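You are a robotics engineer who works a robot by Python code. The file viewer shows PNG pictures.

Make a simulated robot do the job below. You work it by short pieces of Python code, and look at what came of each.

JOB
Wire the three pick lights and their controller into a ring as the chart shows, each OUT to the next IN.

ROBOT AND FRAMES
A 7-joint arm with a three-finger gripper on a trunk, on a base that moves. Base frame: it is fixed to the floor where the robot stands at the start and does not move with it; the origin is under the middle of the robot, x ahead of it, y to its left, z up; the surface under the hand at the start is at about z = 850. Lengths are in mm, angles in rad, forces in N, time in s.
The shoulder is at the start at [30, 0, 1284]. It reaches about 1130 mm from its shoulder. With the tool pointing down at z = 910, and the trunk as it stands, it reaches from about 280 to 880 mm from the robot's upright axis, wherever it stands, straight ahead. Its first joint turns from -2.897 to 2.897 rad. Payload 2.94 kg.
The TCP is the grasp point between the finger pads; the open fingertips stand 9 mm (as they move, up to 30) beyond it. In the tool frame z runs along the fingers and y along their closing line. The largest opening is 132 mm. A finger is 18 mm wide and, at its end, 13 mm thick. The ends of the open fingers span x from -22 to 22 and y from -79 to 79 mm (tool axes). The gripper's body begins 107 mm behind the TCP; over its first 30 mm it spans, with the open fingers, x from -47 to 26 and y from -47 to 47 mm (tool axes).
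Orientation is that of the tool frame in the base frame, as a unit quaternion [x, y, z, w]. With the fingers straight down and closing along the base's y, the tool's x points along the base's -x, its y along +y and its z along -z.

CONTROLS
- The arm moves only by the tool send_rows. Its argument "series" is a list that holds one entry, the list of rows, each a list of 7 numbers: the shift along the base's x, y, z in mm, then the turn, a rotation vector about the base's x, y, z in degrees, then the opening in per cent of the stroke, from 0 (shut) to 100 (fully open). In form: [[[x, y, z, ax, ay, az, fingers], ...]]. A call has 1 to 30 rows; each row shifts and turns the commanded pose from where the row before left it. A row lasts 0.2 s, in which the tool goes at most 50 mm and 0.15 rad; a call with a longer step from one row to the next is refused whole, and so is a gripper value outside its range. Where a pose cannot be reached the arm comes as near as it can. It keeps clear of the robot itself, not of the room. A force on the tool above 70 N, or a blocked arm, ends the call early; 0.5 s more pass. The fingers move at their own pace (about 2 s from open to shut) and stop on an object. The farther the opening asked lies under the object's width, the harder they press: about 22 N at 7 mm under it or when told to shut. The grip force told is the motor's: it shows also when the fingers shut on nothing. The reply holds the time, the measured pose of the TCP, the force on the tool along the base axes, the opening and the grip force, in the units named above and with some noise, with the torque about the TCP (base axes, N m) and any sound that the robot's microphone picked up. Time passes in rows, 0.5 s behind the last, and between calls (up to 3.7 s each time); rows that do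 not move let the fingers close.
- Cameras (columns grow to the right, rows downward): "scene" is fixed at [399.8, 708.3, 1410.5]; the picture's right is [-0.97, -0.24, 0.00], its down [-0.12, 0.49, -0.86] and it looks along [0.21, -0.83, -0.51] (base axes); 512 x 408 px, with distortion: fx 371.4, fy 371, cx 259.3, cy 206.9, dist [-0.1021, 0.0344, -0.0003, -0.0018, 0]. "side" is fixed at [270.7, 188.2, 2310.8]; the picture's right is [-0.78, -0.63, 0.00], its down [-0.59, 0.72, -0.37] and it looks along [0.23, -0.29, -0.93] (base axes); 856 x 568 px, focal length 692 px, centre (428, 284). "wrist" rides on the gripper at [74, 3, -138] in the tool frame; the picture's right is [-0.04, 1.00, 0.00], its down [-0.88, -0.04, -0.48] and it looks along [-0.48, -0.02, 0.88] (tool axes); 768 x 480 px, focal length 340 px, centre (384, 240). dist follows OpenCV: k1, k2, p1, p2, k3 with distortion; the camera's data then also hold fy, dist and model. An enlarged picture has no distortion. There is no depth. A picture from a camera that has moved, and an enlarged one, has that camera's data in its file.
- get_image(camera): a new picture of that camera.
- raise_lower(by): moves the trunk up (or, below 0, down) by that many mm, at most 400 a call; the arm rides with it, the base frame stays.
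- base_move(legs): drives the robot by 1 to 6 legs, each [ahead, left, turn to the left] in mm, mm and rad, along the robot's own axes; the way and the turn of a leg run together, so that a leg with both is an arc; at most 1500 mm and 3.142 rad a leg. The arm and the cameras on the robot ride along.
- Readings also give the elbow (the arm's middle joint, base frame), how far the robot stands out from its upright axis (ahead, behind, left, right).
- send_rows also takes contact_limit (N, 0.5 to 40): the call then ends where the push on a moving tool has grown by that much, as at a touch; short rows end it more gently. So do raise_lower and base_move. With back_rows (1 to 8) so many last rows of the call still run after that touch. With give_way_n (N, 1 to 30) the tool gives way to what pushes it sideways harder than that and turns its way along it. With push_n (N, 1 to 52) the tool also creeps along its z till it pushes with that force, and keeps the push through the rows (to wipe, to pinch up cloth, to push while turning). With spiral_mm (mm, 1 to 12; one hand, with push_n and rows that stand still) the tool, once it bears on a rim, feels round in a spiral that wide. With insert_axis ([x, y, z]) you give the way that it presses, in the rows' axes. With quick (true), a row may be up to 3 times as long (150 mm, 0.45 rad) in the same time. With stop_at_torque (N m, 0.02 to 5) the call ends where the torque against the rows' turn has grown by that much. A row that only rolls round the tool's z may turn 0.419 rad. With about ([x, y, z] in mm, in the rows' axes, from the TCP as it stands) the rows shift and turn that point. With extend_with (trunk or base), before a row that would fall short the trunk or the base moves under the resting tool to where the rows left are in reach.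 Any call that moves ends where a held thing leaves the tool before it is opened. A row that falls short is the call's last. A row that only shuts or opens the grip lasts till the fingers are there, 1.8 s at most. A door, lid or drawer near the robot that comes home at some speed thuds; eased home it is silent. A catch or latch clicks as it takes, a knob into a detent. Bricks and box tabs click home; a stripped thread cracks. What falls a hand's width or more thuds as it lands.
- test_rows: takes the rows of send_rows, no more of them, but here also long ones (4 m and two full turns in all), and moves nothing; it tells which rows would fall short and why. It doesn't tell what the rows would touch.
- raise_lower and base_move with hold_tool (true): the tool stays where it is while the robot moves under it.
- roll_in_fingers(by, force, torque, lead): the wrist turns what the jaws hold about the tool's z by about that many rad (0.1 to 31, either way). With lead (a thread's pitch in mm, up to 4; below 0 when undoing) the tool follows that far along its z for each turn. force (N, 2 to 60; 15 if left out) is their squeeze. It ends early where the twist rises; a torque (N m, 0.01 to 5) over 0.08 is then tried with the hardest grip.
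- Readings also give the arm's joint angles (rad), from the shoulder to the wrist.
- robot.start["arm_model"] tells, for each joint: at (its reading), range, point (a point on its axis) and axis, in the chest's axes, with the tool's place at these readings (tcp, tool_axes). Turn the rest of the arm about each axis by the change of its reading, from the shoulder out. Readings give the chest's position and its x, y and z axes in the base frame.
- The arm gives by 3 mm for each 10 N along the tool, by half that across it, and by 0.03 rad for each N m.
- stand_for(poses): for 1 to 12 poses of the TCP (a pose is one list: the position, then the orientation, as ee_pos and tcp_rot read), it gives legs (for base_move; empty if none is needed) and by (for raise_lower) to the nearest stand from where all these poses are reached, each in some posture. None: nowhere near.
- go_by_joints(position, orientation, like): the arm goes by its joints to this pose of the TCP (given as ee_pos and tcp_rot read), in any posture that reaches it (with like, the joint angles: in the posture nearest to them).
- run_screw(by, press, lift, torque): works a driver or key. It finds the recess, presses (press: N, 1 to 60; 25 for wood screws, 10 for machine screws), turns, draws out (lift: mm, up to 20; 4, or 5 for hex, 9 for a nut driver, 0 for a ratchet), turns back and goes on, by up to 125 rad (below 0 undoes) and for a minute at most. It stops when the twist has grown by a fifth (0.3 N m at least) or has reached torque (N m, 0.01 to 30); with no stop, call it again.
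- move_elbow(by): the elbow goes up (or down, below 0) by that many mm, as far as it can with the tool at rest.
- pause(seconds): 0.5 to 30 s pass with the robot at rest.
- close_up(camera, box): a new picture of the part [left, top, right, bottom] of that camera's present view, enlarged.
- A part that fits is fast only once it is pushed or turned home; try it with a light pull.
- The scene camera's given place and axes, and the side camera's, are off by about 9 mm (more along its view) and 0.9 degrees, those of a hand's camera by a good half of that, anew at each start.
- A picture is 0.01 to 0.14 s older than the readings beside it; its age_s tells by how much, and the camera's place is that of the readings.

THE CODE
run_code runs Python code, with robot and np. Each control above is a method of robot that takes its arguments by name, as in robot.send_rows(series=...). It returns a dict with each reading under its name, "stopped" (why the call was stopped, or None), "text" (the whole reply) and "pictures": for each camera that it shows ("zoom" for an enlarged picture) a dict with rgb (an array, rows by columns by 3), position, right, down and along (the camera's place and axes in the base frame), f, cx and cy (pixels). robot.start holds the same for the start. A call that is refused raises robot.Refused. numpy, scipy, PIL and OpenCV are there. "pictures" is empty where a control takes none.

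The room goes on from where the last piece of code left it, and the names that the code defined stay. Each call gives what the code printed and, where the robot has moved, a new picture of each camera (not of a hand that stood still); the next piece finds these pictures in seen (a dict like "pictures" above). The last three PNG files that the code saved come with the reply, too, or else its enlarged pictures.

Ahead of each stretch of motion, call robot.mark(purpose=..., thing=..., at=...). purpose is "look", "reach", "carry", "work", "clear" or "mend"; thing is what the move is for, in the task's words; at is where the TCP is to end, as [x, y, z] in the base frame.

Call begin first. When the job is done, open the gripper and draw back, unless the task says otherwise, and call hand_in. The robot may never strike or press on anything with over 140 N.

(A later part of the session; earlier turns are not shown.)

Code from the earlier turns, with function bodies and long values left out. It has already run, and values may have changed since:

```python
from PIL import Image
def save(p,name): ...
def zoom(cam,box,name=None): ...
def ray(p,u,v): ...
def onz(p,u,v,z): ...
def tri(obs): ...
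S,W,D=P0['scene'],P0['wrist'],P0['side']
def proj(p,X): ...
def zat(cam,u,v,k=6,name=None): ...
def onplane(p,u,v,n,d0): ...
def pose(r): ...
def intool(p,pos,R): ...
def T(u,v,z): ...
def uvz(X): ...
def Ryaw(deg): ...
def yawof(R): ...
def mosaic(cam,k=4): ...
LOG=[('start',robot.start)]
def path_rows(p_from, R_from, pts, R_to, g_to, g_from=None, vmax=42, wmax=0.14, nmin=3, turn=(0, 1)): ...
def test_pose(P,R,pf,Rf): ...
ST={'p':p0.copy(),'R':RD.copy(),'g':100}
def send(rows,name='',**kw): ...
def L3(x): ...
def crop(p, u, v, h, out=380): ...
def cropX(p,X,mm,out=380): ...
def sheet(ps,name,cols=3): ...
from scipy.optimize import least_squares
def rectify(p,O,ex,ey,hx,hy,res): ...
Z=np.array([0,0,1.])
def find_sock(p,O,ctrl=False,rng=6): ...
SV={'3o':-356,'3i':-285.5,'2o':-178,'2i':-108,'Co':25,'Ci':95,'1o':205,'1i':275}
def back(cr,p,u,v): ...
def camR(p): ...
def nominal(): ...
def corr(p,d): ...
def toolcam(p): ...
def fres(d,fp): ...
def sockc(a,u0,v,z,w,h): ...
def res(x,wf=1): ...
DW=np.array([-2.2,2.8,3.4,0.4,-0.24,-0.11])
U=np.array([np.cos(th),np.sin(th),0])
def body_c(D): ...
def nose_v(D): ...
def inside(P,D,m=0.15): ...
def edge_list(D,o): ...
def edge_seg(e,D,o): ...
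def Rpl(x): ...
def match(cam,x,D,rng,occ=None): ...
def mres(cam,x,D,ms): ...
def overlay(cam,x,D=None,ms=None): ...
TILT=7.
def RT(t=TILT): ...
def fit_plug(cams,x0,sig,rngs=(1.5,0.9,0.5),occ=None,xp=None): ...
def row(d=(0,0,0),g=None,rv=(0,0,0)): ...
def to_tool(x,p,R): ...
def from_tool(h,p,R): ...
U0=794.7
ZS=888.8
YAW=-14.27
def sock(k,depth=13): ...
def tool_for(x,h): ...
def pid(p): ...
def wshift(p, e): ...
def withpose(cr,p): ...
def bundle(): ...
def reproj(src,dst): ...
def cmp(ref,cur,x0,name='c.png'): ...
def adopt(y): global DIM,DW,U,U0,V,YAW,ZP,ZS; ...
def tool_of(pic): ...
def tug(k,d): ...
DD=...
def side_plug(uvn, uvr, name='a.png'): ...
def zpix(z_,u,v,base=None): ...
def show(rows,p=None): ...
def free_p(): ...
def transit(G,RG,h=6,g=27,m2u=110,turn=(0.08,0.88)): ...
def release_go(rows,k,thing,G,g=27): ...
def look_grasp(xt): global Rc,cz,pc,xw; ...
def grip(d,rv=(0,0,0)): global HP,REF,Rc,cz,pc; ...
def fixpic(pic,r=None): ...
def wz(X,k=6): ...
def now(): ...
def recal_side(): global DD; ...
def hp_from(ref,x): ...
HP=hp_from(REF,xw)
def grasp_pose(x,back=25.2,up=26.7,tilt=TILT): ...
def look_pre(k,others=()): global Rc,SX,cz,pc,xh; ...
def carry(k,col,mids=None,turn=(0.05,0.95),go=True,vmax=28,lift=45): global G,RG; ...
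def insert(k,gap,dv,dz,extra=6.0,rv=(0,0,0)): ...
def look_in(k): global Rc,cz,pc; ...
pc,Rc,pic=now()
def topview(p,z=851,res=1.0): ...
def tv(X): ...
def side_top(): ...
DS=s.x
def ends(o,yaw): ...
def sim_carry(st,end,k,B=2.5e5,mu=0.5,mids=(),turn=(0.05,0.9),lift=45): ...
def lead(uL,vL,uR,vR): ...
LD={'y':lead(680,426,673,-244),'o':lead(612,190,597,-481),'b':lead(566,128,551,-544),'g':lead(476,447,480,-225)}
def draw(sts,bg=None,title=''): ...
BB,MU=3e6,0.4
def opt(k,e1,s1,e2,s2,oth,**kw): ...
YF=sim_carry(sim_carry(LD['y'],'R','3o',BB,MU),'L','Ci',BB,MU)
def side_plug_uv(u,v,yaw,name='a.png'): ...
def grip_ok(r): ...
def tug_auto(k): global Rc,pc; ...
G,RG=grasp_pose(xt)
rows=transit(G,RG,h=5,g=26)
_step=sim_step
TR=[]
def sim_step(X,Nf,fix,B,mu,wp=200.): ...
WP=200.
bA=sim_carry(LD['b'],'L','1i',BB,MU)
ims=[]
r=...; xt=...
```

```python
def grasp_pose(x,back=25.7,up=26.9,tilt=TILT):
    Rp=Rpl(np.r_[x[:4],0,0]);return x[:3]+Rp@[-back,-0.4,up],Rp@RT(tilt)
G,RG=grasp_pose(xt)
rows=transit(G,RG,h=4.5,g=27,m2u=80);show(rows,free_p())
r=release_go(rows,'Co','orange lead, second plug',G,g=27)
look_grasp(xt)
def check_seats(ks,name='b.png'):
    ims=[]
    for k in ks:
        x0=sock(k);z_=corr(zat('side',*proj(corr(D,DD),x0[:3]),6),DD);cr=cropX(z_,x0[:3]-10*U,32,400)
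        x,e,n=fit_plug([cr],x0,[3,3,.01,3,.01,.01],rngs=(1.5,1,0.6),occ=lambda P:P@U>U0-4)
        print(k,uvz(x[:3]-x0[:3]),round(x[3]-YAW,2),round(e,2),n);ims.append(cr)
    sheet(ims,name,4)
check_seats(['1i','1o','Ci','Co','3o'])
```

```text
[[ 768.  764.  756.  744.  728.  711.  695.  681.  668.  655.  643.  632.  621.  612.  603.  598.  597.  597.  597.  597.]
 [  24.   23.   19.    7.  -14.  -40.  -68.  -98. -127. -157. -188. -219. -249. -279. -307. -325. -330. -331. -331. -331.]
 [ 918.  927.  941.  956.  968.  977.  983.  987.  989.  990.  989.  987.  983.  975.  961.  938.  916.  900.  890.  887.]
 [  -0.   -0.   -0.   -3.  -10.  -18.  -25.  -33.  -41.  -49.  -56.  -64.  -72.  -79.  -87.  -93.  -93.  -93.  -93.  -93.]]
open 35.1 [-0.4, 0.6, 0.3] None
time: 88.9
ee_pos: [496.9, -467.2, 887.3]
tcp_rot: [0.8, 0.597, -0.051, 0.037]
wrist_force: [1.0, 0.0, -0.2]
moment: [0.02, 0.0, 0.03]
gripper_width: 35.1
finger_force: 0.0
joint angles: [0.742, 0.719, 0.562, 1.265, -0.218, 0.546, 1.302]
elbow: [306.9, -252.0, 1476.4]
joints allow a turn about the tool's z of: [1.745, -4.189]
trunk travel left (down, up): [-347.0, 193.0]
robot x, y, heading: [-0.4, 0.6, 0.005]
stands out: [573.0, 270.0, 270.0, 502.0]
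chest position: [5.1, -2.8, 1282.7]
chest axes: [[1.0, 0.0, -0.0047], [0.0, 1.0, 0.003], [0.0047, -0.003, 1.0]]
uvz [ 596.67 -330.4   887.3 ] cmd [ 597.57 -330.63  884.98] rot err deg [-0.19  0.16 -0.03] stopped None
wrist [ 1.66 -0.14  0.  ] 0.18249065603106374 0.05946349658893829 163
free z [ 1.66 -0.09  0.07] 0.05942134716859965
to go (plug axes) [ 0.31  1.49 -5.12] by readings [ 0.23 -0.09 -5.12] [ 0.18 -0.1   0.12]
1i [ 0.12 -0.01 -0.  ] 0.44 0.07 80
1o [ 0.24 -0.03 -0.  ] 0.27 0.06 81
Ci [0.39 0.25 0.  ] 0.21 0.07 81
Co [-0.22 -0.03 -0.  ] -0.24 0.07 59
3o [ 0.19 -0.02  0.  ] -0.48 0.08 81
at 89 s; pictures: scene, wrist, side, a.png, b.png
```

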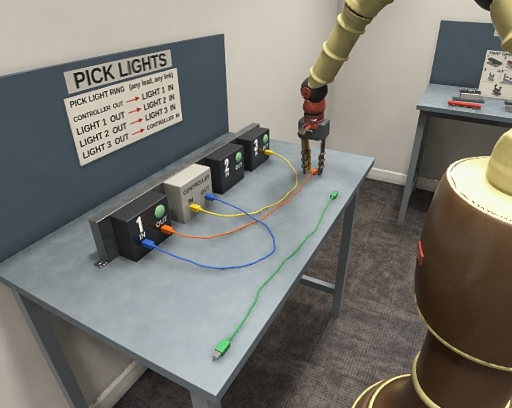

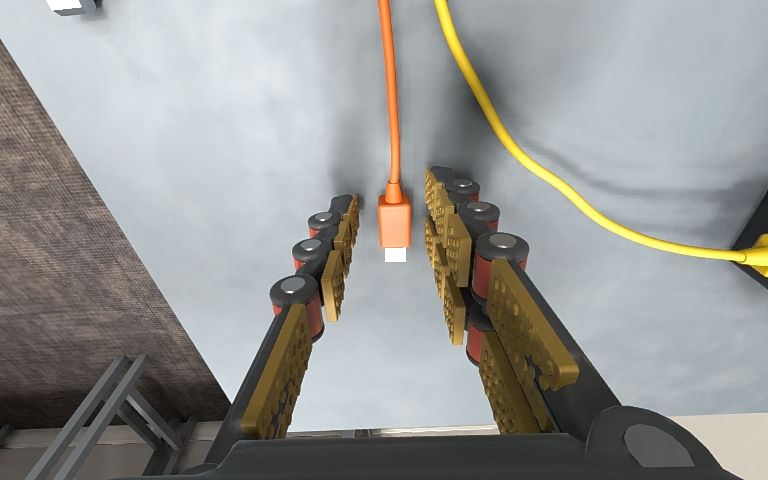

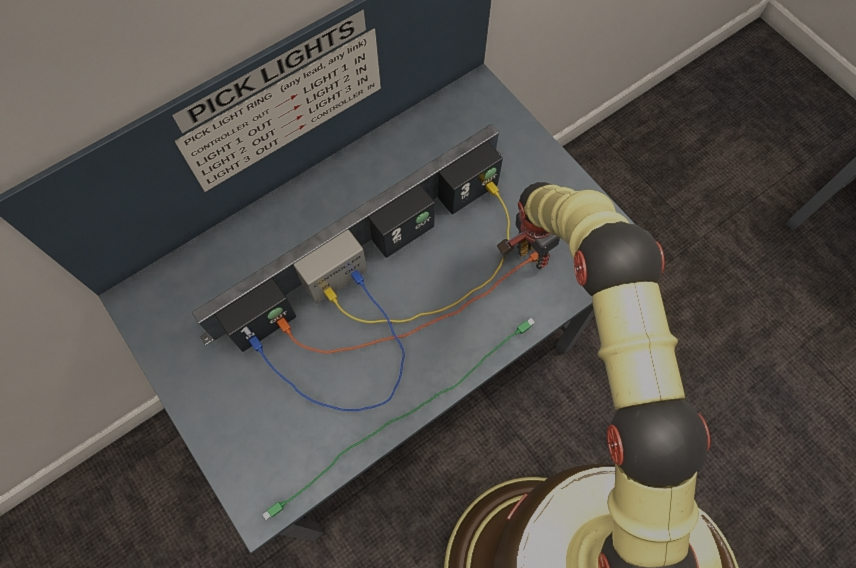

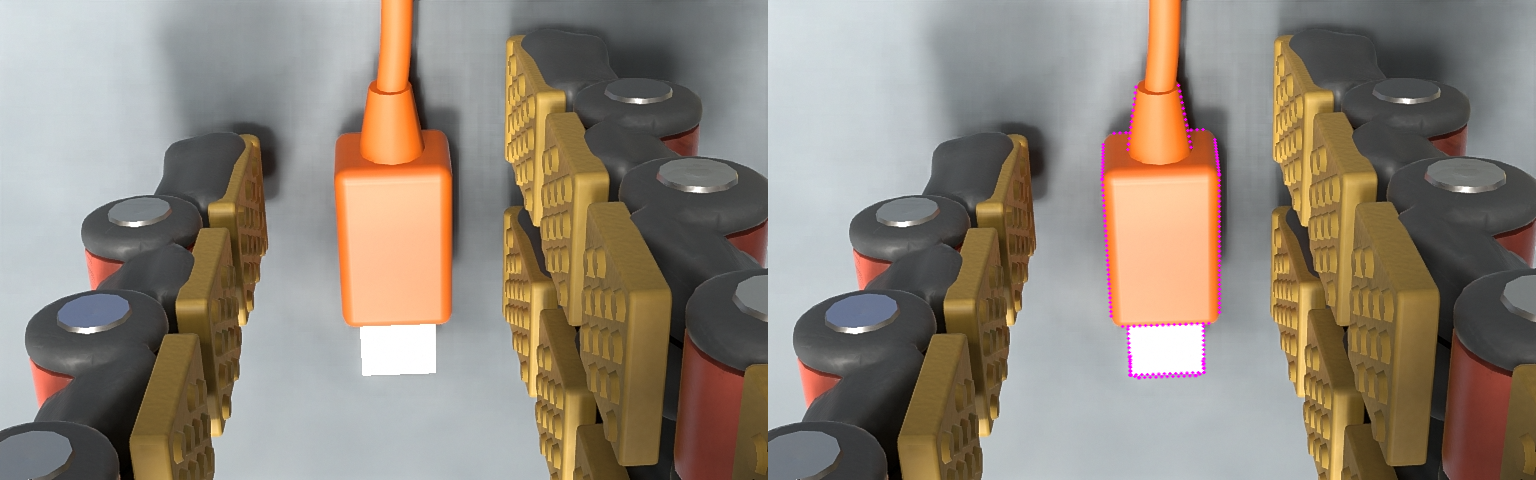

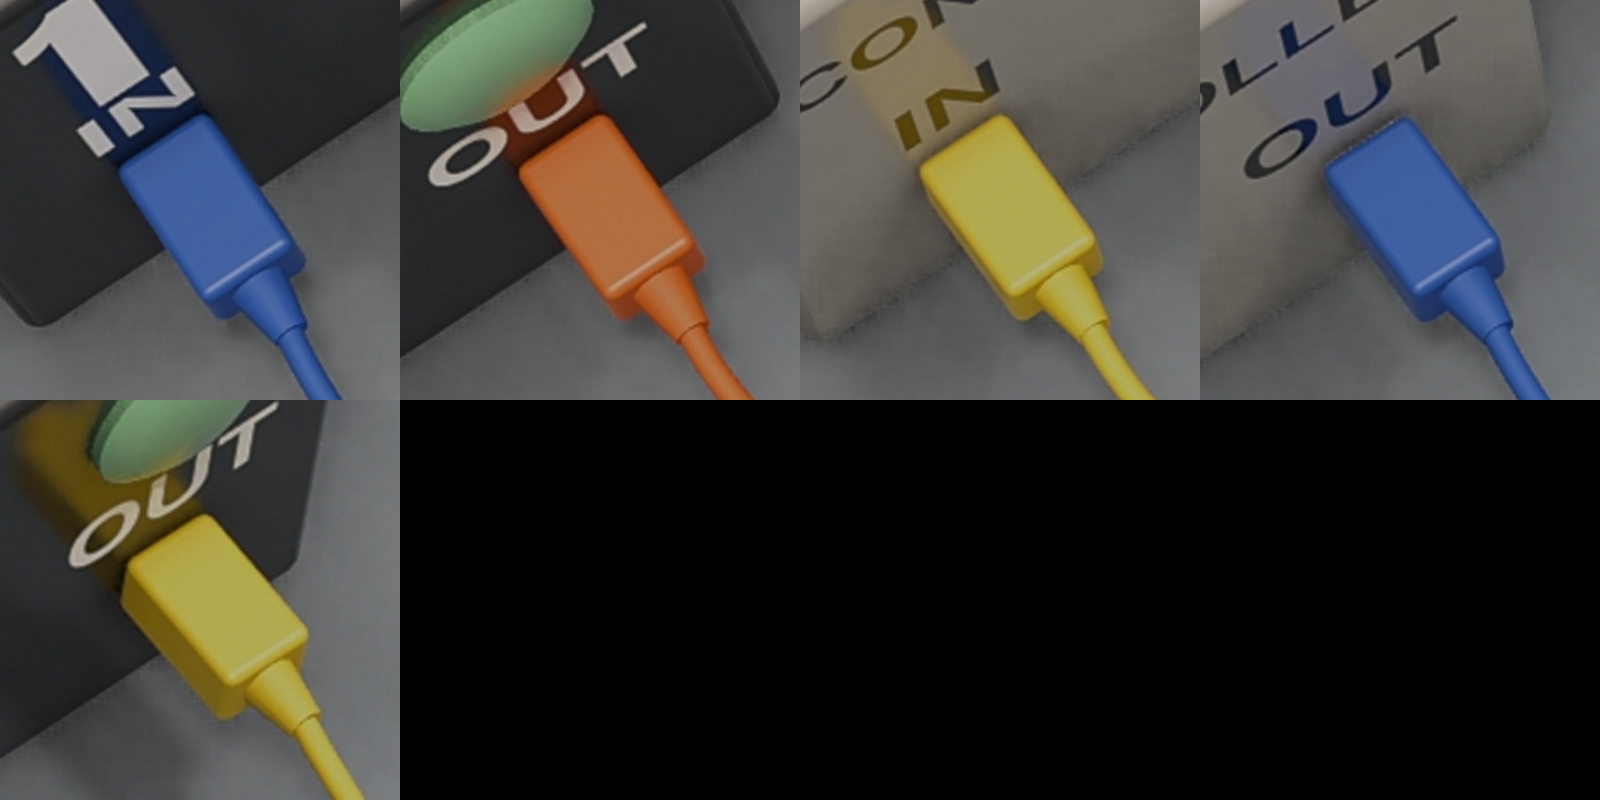

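```python
def grip_ok(r): return 16.3<r['gripper_width']<17.9 and -23.8<HP[0][0]<-21.0 and abs(HP[0][1]-0.4)<0.6
r=grip([0.1,1.4,-5.0])
Image.open('a.png').save('b.png')
if grip_ok(r):
    r=carry('2i','orange',mids=[T(670,-260,935)],turn=(0.08,0.9),lift=60,vmax=32)
    look_pre('2i',['2o','3i'])
```

```text
time: 90.8
ee_pos: [497.8, -467.8, 881.8]
tcp_rot: [0.8, 0.597, -0.051, 0.037]
wrist_force: [-0.2, -0.5, 0.8]
mean force: [0.14, 0.13, 0.04]
moment: [0.0, -0.02, -0.02]
gripper_width: 17.2
finger_force: 21.9
joint angles: [0.74, 0.73, 0.562, 1.257, -0.218, 0.546, 1.302]
elbow: [309.1, -252.9, 1472.9]
joints allow a turn about the tool's z of: [1.745, -4.189]
trunk travel left (down, up): [-347.0, 193.0]
robot x, y, heading: [-0.4, 0.6, 0.005]
stands out: [574.0, 270.0, 270.0, 503.0]
chest position: [5.0, -2.7, 1282.7]
chest axes: [[1.0, 0.0, -0.0046], [0.0, 1.0, 0.0029], [0.0046, -0.0029, 1.0]]
uvz [ 597.69 -330.76  881.8 ] cmd [ 598.97 -330.78  879.98] rot err deg [-0.19  0.16 -0.03] stopped None
fit [ 597.08 -356.17  855.28] -92.40324596145327 0.08694185432951228 163
free z [ 597.06 -356.84  854.38] 0.06941035099480618
in hand [-21.87   0.45  29.51] [-0.14  0.23  0.13] z cam/read 881.7999999999998 881.8
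[[ 598.  598.  601.  608.  619.  630.  640.  650.  659.  668.  677.  686.  696.  707.  718.  730.  740.  747.  749.]
 [-331. -330. -327. -318. -303. -284. -266. -246. -227. -207. -187. -168. -148. -130. -113. -102.  -97.  -96.  -96.]
 [ 884.  891.  901.  912.  921.  925.  928.  928.  928.  928.  927.  925.  923.  921.  919.  917.  916.  915.  915.]
 [   0.    0.    0.    4.   12.   20.   28.   35.   43.   51.   59.   67.   75.   83.   90.   92.   92.   92.   92.]]
time: 94.9
ee_pos: [701.1, -277.6, 915.8]
tcp_rot: [0.125, 0.99, -0.007, 0.06]
wrist_force: [0.9, 0.4, -0.1]
moment: [-0.02, 0.02, 0.01]
gripper_width: 17.2
finger_force: 21.9
joint angles: [0.4, 0.792, 0.463, 1.168, 0.037, 0.593, -0.18]
elbow: [382.6, -150.8, 1470.9]
joints allow a turn about the tool's z of: [3.142, -2.793]
trunk travel left (down, up): [-347.0, 193.0]
robot x, y, heading: [-0.4, 0.6, 0.005]
stands out: [737.0, 270.0, 270.0, 329.0]
chest position: [8.1, -1.1, 1282.8]
chest axes: [[1.0, 0.0, -0.0061], [0.0, 1.0, 0.0014], [0.0061, -0.0014, 1.0]]
uvz [747.88 -96.34 915.8 ] cmd [750.25 -95.76 913.33] rot err deg [ 0.08  0.06 -0.28] stopped None
tip - socket [-9.25 -0.66  0.84] ypr [-0.25  0.32  0.25]
socket seen 0.88 [ 0.   -0.59  0.38] w 13.681378904656858 13.654820640264287 h 9.808275013616507
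2o 0.87 [ 0.   -0.73  0.38]
3i 0.9 [ 0.   -1.06  0.36]
at 95 s; pictures: scene, wrist, side, b.png, a.png
```

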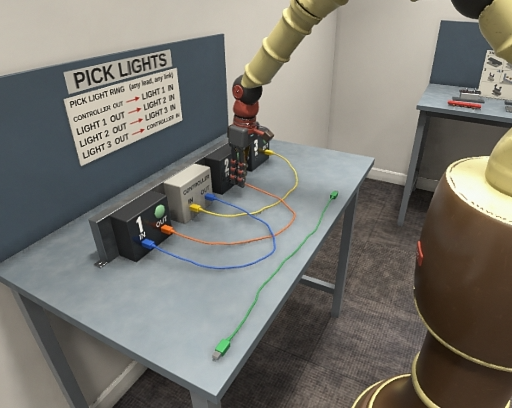

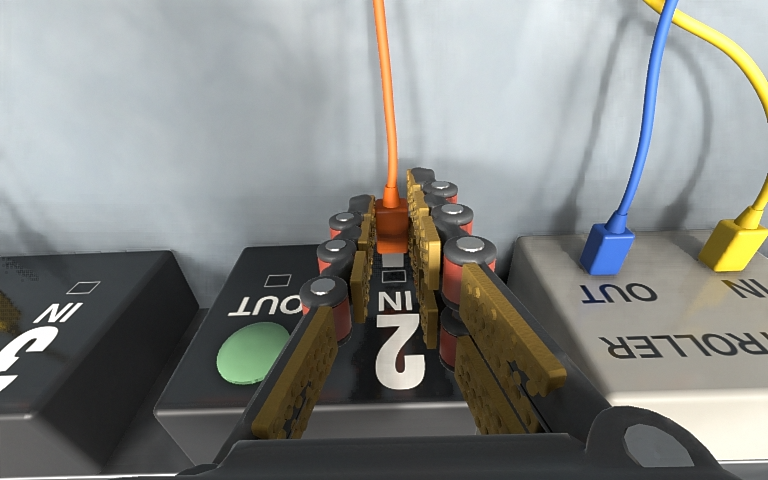

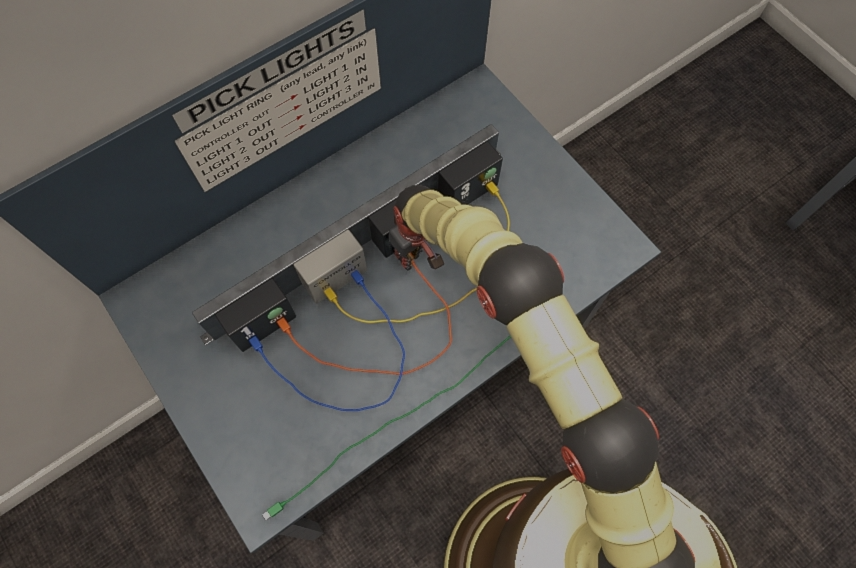

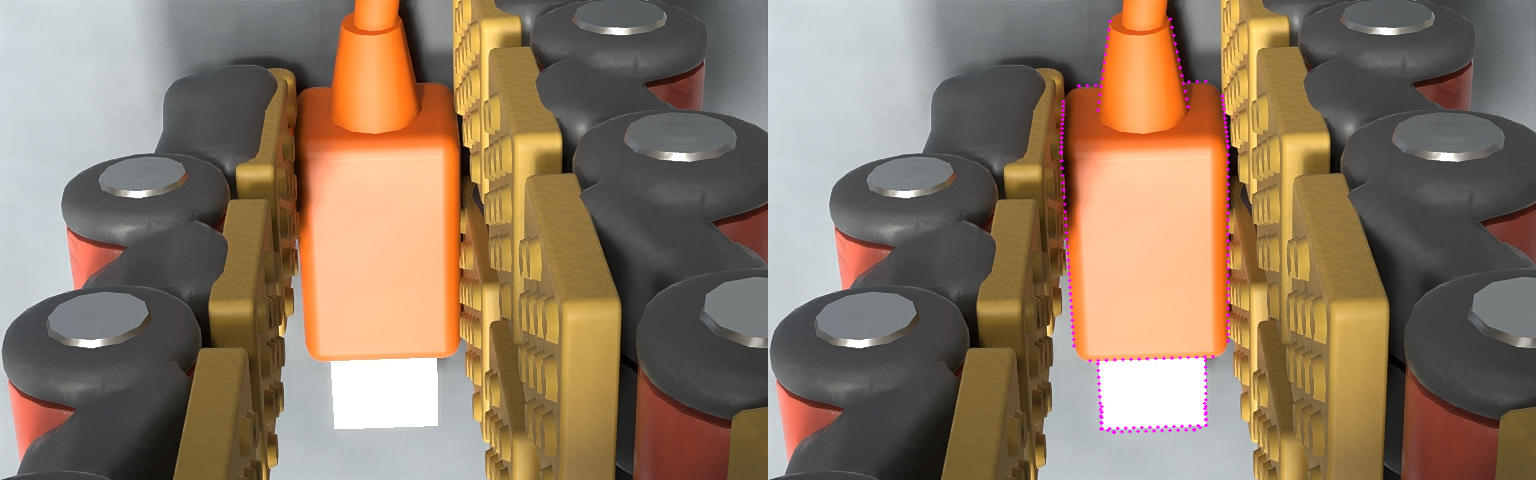

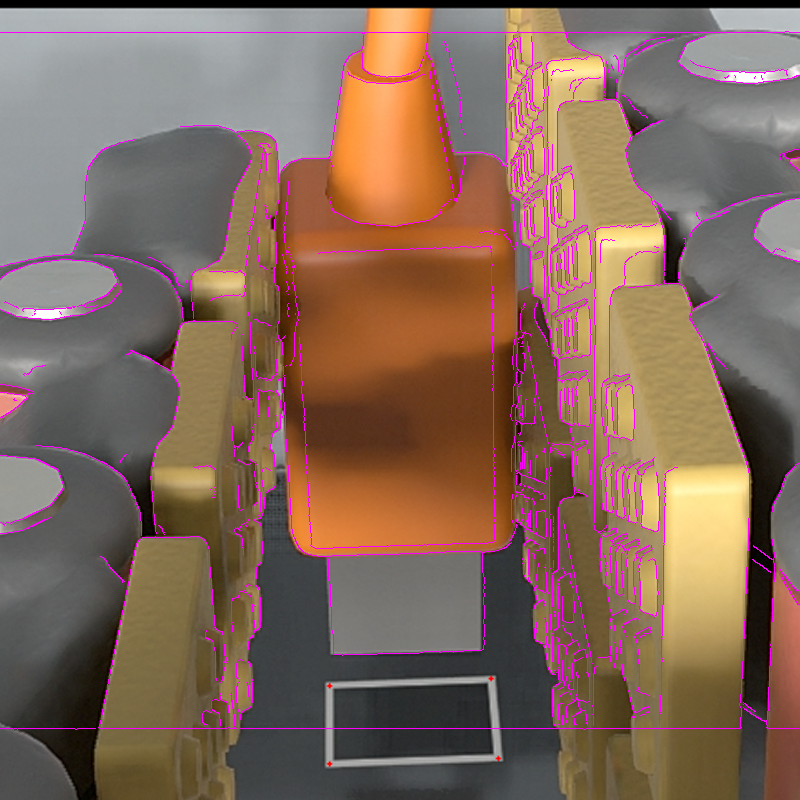

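```python
zc=wz(sock('Co')[:3]-12*U,6);zc2=wz(sock('Ci')[:3]-12*U,6);sheet([zc,zc2],'c.png',2)
r=insert('2i',8.6,0.05,0.55,extra=6.5)
look_in('2i')
def tug_auto(k):
    global pc,Rc
    f=-uvz(LOG[-1][1]['wrist_force'])[0]
    r=tug(k,0.5*(f+5.3));pc,Rc,_=now();e=uvz(from_tool(HP,pc,Rc)[:3])-[U0,SV[k],ZS];print('plug by hand',e)
    return r,e
if r.get('heard') and 'snap' in str(r.get('heard')):
    r,e=tug_auto('2i')
    sheet([side_top(),topview(corr(zoom('scene',[100,110,370,326]),DS))],'b.png',1)
```

```text
time: 97.5
ee_pos: [724.0, -283.3, 917.0]
tcp_rot: [0.124, 0.991, -0.006, 0.052]
wrist_force: [-14.8, 3.9, 2.8]
moment: [0.07, 0.27, 0.02]
gripper_width: 17.2
finger_force: 21.9
joint angles: [0.394, 0.869, 0.415, 1.079, 0.03, 0.668, -0.168]
elbow: [396.5, -151.6, 1452.2]
joints allow a turn about the tool's z of: [3.142, -2.793]
trunk travel left (down, up): [-347.0, 193.0]
robot x, y, heading: [-0.5, 0.6, 0.005]
stands out: [761.0, 270.0, 271.0, 335.0]
chest position: [4.3, -0.1, 1282.7]
chest axes: [[1.0, -0.0001, -0.0035], [0.0001, 1.0, 0.0007], [0.0035, -0.0007, 1.0]]
heard: snap
uvz [771.48 -96.23 917.  ] cmd [778.35 -95.71 913.88] rot err deg [ 0.3   0.96 -0.15] stopped None
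force uvz [-15.3    0.13   2.8 ]
plug by hand [ 0.95 -0.42  1.74] [-14.33   1.17   0.22]
time: 98.6
ee_pos: [723.6, -283.2, 916.5]
tcp_rot: [0.124, 0.99, -0.007, 0.061]
wrist_force: [4.3, -0.9, -1.8]
mean force: [3.05, -0.14, -0.76]
moment: [0.03, -0.05, 0.05]
gripper_width: 17.2
finger_force: 22.0
joint angles: [0.396, 0.841, 0.433, 1.108, 0.037, 0.63, -0.175]
elbow: [395.8, -148.5, 1458.9]
joints allow a turn about the tool's z of: [3.142, -2.793]
trunk travel left (down, up): [-347.0, 193.0]
robot x, y, heading: [-0.2, 0.6, 0.005]
stands out: [758.0, 270.0, 270.0, 334.0]
chest position: [8.3, -1.4, 1282.6]
chest axes: [[1.0, 0.0002, -0.0069], [-0.0002, 1.0, 0.0015], [0.0069, -0.0015, 1.0]]
uvz [771.06 -96.23 916.5 ] cmd [768.05 -95.71 913.88] rot err deg [ 0.06 -0.06 -0.16] stopped None
force uvz [ 2.99  0.62 -0.76] [ 4.39  0.19 -1.8 ]
plug by hand [ 1.02 -0.43  1.69]
at 99 s; pictures: scene, wrist, side, c.png, a.png, b.png
```

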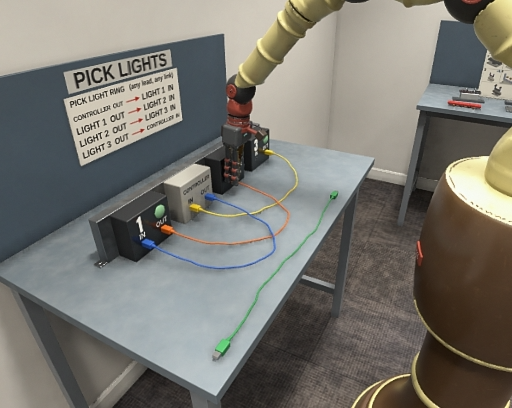

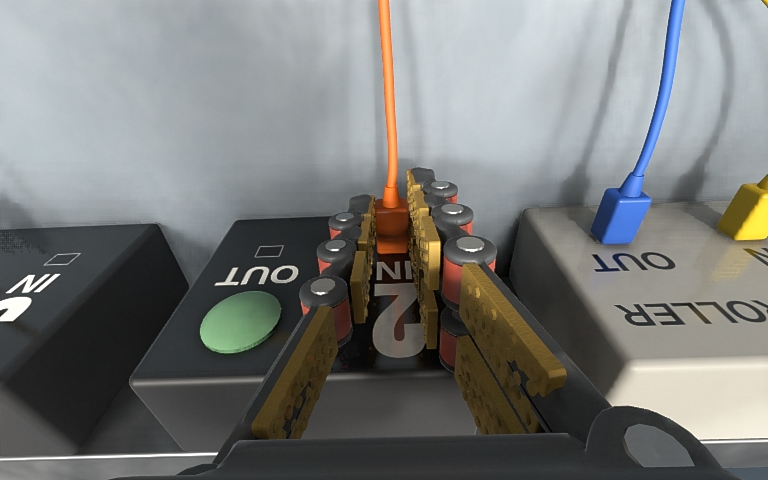

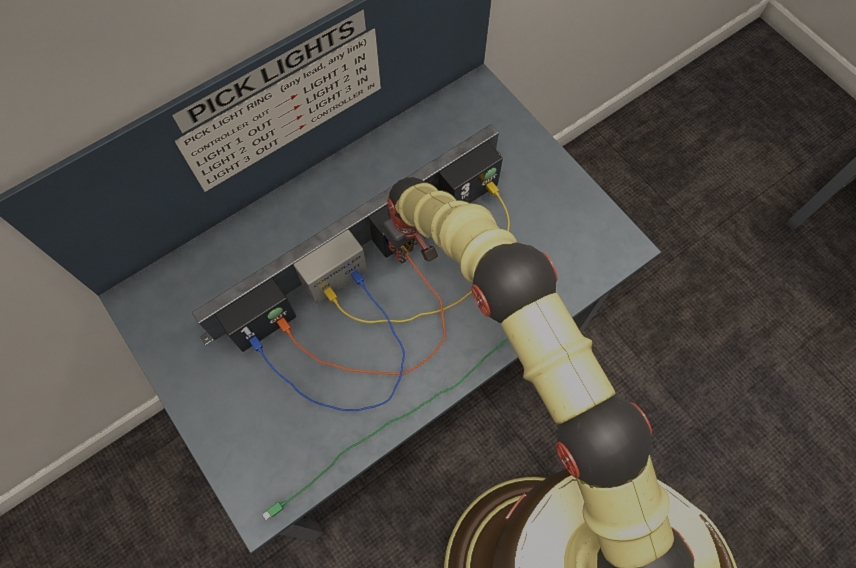

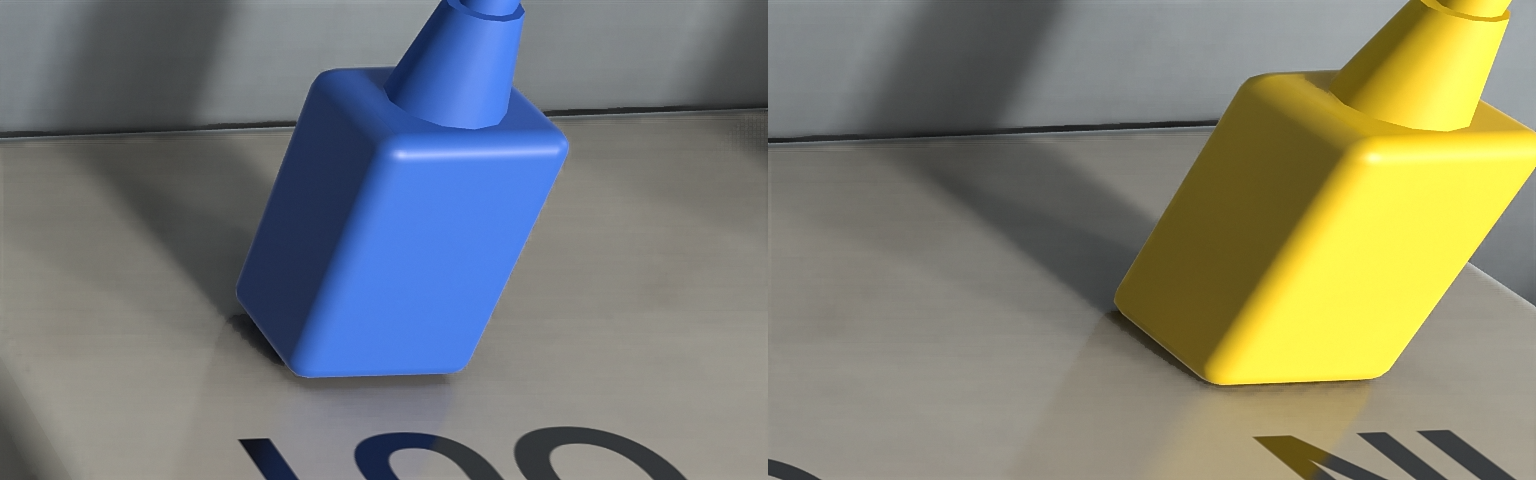

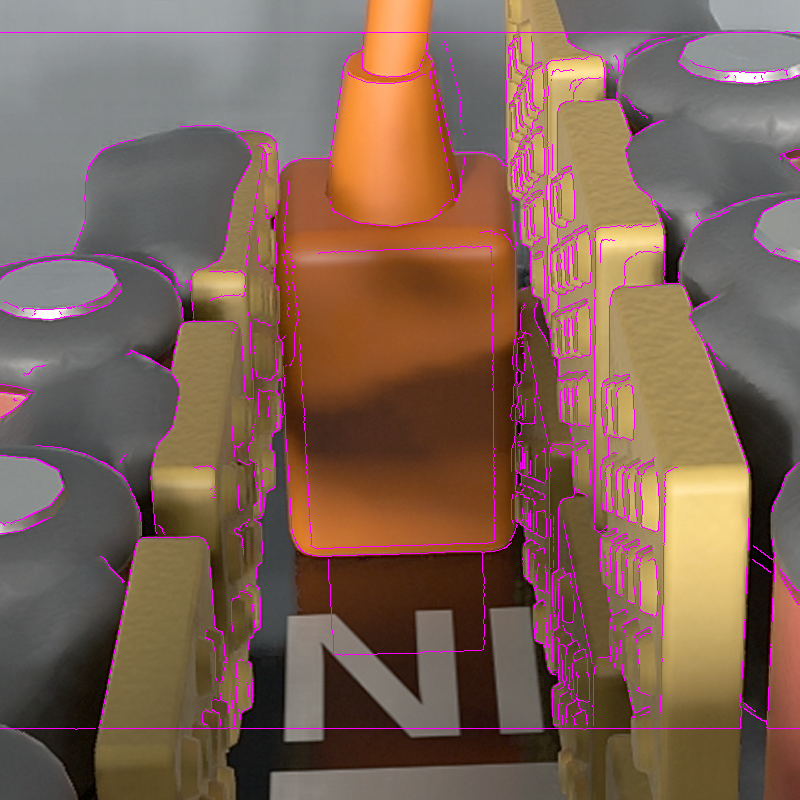

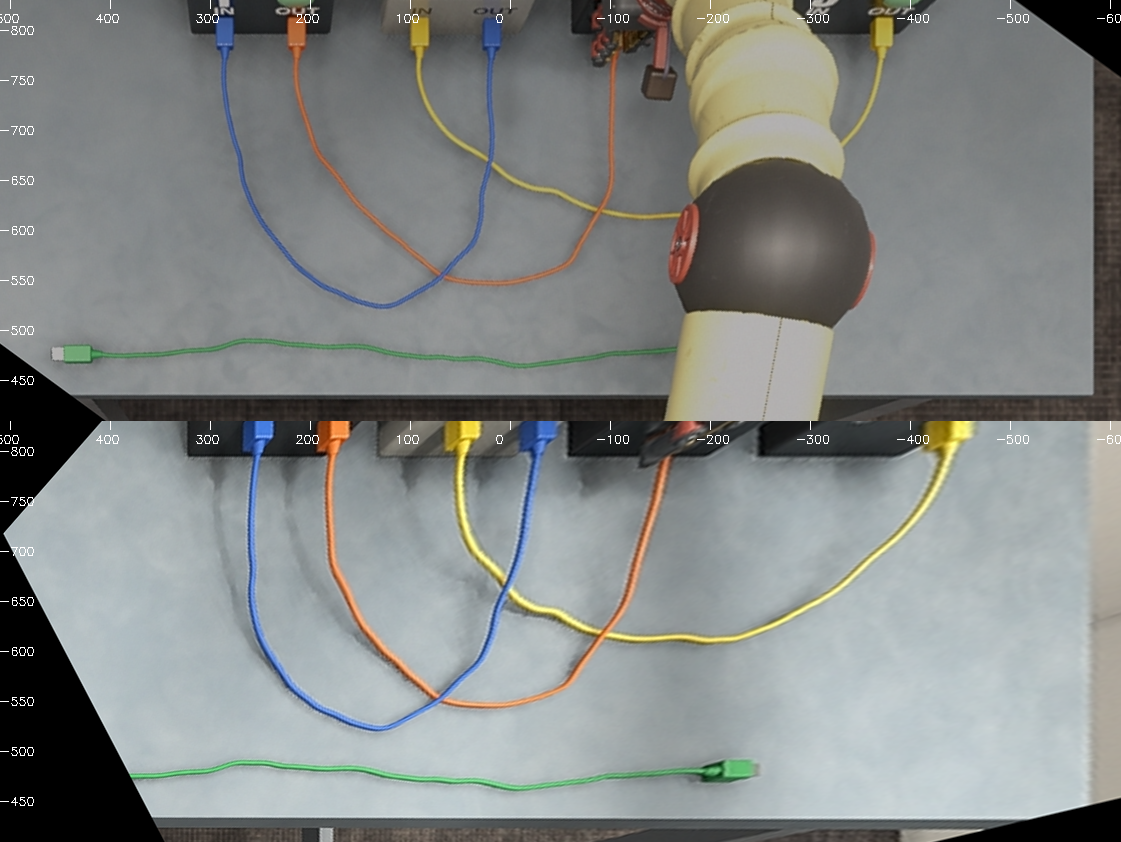

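```python
ob=[]
for k in('2o','3i'):
    z_=wz(T(U0,SV[k],ZS),5);uv,X,sc,vis=find_sock(corr(z_,DW),T(U0,SV[k],ZS),False,4);ob.append((k,z_,uv));print(k,uvz(X.mean(0))-[U0,SV[k],ZS])
s=least_squares(lambda e:np.concatenate([(proj(wshift(corr(z_,DW),e),sockc(YAW,U0,SV[k],ZS,13.67,9.83))-uv).ravel()/0.5 for k,z_,uv in ob]+[e/[1,1,1,.1,.1,.1]]),np.zeros(6));E_=s.x;print(E_)
ims=[]
for k in('Co','Ci'):
    x0=sock(k);cw=wshift(corr(wz(x0[:3]-12*U,5),DW),E_)
    cd=cropX(corr(zat('side',*proj(corr(D,DD),x0[:3]),6),DD),x0[:3]-15*U,32,480)
    for nm,cams,sg in(('wrist',[cw],[3,.2,.01,1,.01,.01]),('wrist free',[cw],[3,3,3,3,3,3]),('both',[cw,cd],[3,3,3,3,3,3])):
        x,e,n=fit_plug(cams,x0,sg,rngs=(1.5,0.8,0.5),occ=lambda P:P@U>U0+0.3);print(k,nm,uvz(x[:3]-x0[:3]),x[3:]-x0[3:],round(e,2),n)
    ims+=[overlay(cw,x),zat('scene',*proj(corr(S,DS),x0[:3]-8*U),20)]
sheet(ims,'a.png',2)
```

```text
2o [-0.    0.29  2.96]
3i [0.   1.52 3.08]
[-0.97  0.65 -1.39  0.04 -0.   -0.02]
Co wrist [-0.41 -0.    0.  ] [-0.96  0.   -0.  ] 0.02 110
Co wrist free [-0.48 -0.01  0.01] [-0.67  0.39 -0.13] 0.02 110
Co both [-0.54 -0.07  0.07] [-0.51  0.62 -0.26] 0.05 183
Ci wrist [0.3  0.33 0.  ] [ 0.21 -0.   -0.  ] 0.05 67
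Ci wrist free [ 0.37  0.4  -0.08] [-0.02 -0.2  -0.82] 0.03 67
Ci both [0.24 0.19 0.1 ] [-0.06 -0.22 -0.44] 0.06 172
at 99 s; pictures: a.png
```

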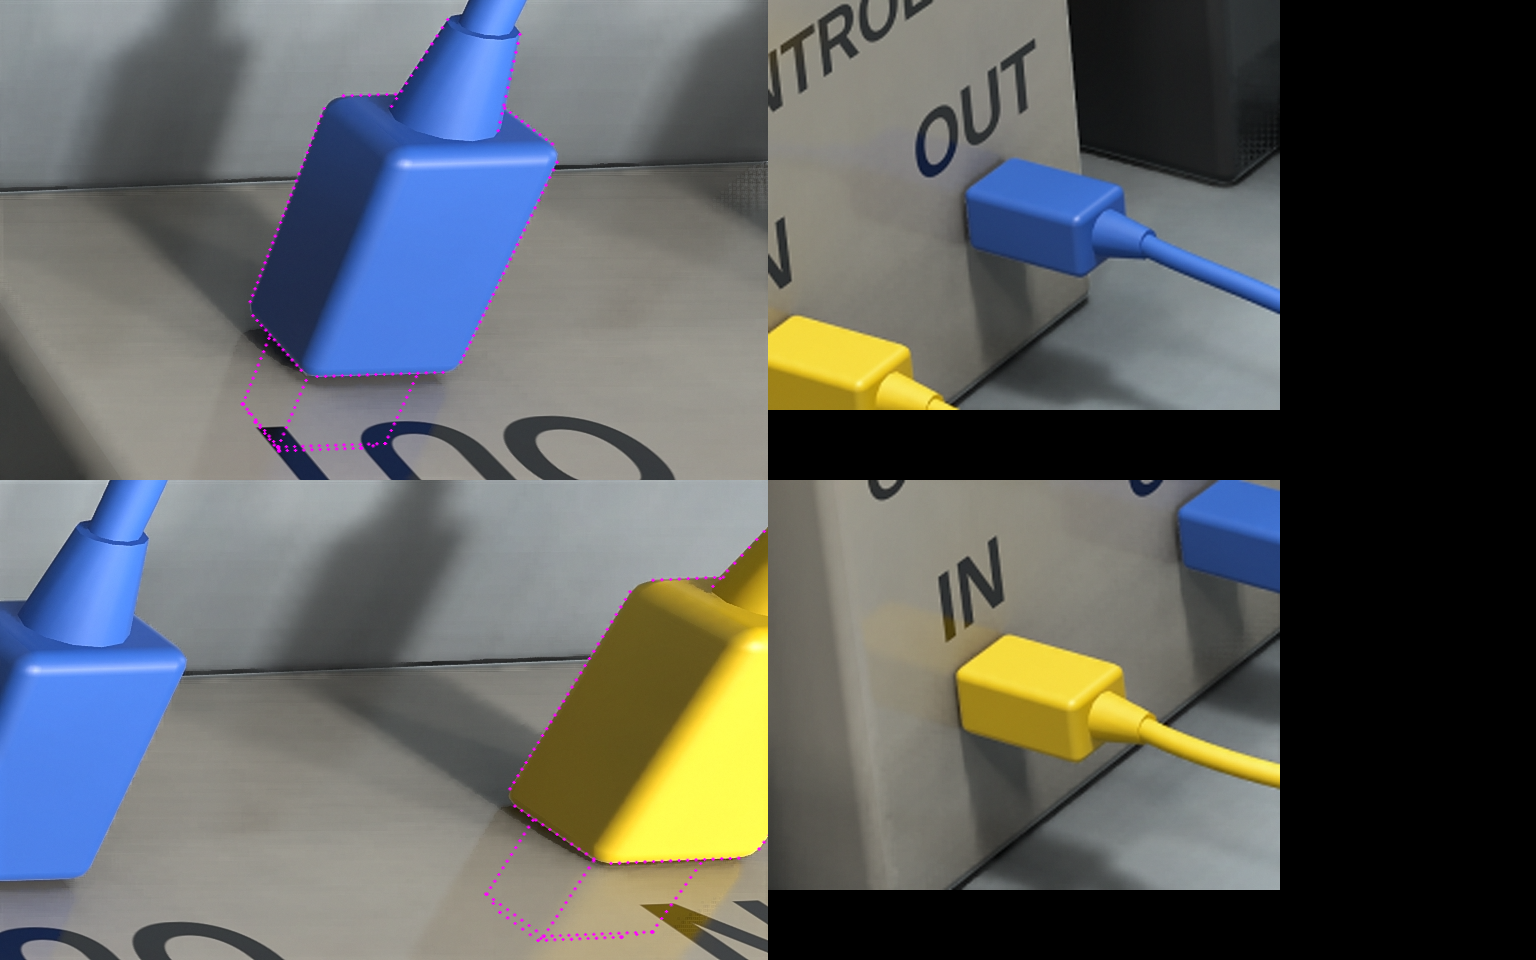

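```python
xt=sock('Co',12.5);G,RG=grasp_pose(xt,back=26.3,up=27)
p=free_p();E=G-2.0*U+1*Z
rows=path_rows(p,ST['R'],[p-12*U+45*Z,p-15*U+45*Z,E-15*U+45*Z,E-12*U+45*Z,E],RG,27,vmax=22);show(rows,p)
robot.mark(purpose='clear',thing='plug in LIGHT 2 IN',at=L3(p))
r=robot.send_rows(series=[[row(g=27)]]);LOG.append(('open',r));ST['g']=27;print(r['gripper_width']);assert r['gripper_width']>24
robot.mark(purpose='mend',thing='blue plug in CONTROLLER OUT, 0.8 mm short of home',at=L3(G))
r=send(rows,'to Co')
look_grasp(xt)
```

```text
[[766. 763. 758. 755. 754. 754. 755. 757. 762. 766. 767.]
 [-96. -95. -87. -68. -47. -25.  -4.  16.  24.  24.  24.]
 [919. 931. 947. 955. 958. 958. 956. 948. 931. 920. 916.]
 [ -0.  -0.  -0.  -0.  -0.  -0.  -0.  -0.  -0.  -0.  -0.]]
35.2
time: 102.9
ee_pos: [749.4, -163.5, 916.8]
tcp_rot: [0.123, 0.991, -0.007, 0.06]
wrist_force: [0.1, -0.2, -0.4]
moment: [0.0, 0.0, 0.0]
gripper_width: 35.2
finger_force: 0.2
joint angles: [0.225, 0.813, 0.45, 1.136, -0.003, 0.614, 0.024]
elbow: [409.5, -88.7, 1464.9]
joints allow a turn about the tool's z of: [2.967, -2.967]
trunk travel left (down, up): [-347.0, 193.0]
robot x, y, heading: [-0.4, 0.6, 0.005]
stands out: [784.0, 270.0, 272.0, 270.0]
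chest position: [8.7, -0.9, 1283.7]
chest axes: [[1.0, 0.0, -0.0065], [0.0, 1.0, 0.0005], [0.0065, -0.0005, 1.0]]
uvz [766.58  26.14 916.8 ] cmd [767.59  24.32 914.53] rot err deg [0.07 0.06 0.11] stopped None
wrist [0.89 1.39 0.  ] -0.5669557597534229 0.025191329193092714 116
free z [0.76 1.39 0.18] 0.034270128549163975
to go (plug axes) [ 3.5  -0.14 -1.67] by readings [ 2.61 -1.82 -1.67] [-0.1  -0.05 -0.69]
at 103 s; pictures: scene, wrist, side, a.png
```

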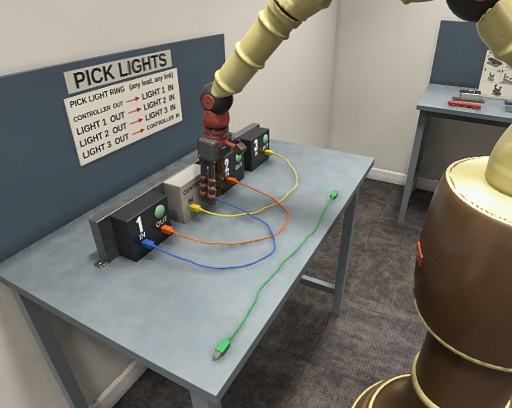

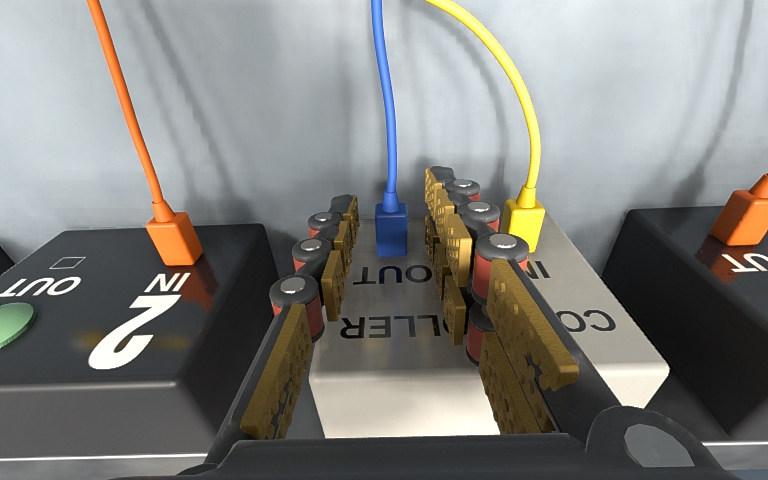

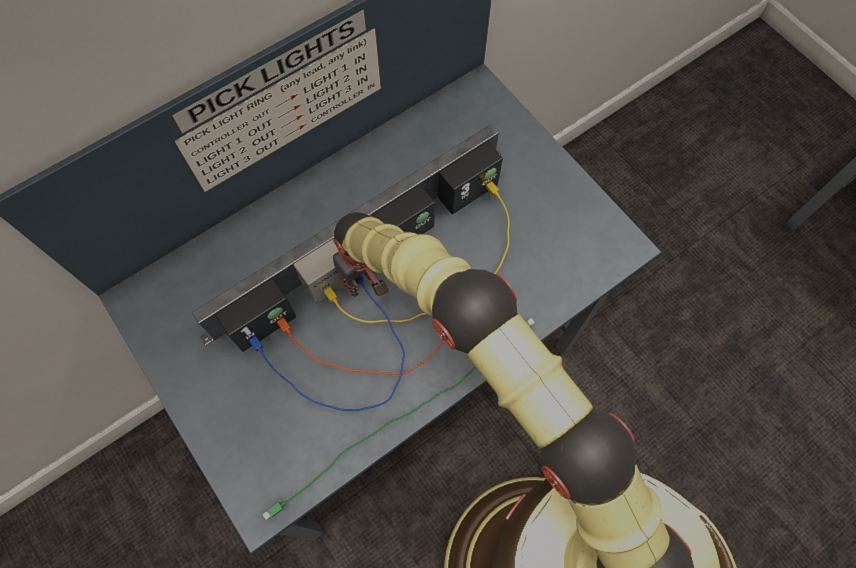

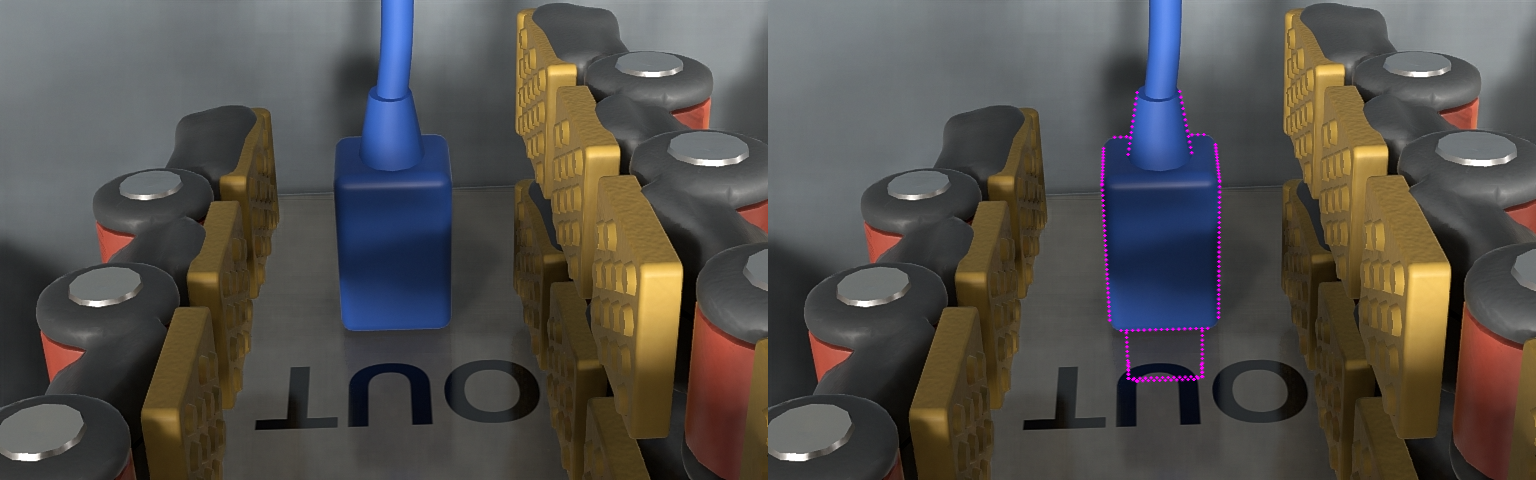

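```python
r=grip([2.6,-0.15,-1.4],rv=(0,0,-0.3))
if 16.3<r['gripper_width']<18:
    robot.mark(purpose='work',thing='press the blue plug home in CONTROLLER OUT',at=L3(pc+0.8*U))
    r=send([row(2*U+0.15*Z)]*3+[row(1.4*U)]*2,'press Co',contact_limit=22);print(uvz(r['wrist_force']))
    look_in('Co')
```

```text
time: 104.6
ee_pos: [752.0, -165.2, 915.7]
tcp_rot: [0.129, 0.99, -0.007, 0.059]
wrist_force: [0.1, 0.8, 0.4]
mean force: [-0.12, 0.6, 0.26]
moment: [0.0, 0.01, 0.05]
gripper_width: 17.1
finger_force: 22.0
joint angles: [0.225, 0.826, 0.443, 1.124, -0.003, 0.623, 0.035]
elbow: [409.9, -88.2, 1464.0]
joints allow a turn about the tool's z of: [2.967, -2.967]
trunk travel left (down, up): [-347.0, 193.0]
robot x, y, heading: [-0.4, 0.6, 0.005]
stands out: [788.0, 270.0, 272.0, 270.0]
chest position: [8.6, -0.8, 1283.7]
chest axes: [[1.0, 0.0, -0.0065], [0.0, 1.0, 0.0004], [0.0065, -0.0004, 1.0]]
uvz [769.52  25.13 915.7 ] cmd [770.19  24.14 913.13] rot err deg [ 0.12  0.16 -0.28] stopped None
fit [795.76  25.31 888.23] -0.8947763924077563 0.06394107580282744 115
free z [795.05  25.39 889.23] 0.07761995844160363
in hand [-22.8    0.37  30.38] [-0.38 -0.2  -0.1 ] z cam/read 915.6999999999998 915.7
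time: 105.9
ee_pos: [751.9, -164.8, 915.1]
tcp_rot: [0.128, 0.99, -0.007, 0.051]
wrist_force: [-17.8, 3.2, 5.9]
moment: [0.05, 0.26, 0.02]
gripper_width: 17.1
finger_force: 21.9
joint angles: [0.223, 0.855, 0.428, 1.093, -0.007, 0.661, 0.038]
elbow: [416.3, -85.1, 1452.8]
joints allow a turn about the tool's z of: [2.967, -2.967]
trunk travel left (down, up): [-347.0, 193.0]
robot x, y, heading: [-0.6, 0.6, 0.005]
stands out: [791.0, 270.0, 273.0, 270.0]
chest position: [3.1, -0.1, 1282.3]
chest axes: [[1.0, -0.0002, -0.0029], [0.0002, 1.0, 0.0], [0.0029, 0.0, 1.0]]
uvz [769.33  25.5  915.1 ] cmd [778.99  24.14 913.58] rot err deg [ 0.23  1.07 -0.18] stopped None
[-18.04  -1.28   5.9 ]
plug by hand [-0.28  0.9  -1.02] [-15.13   0.93  -0.17]
at 106 s; pictures: scene, wrist, side, a.png
```

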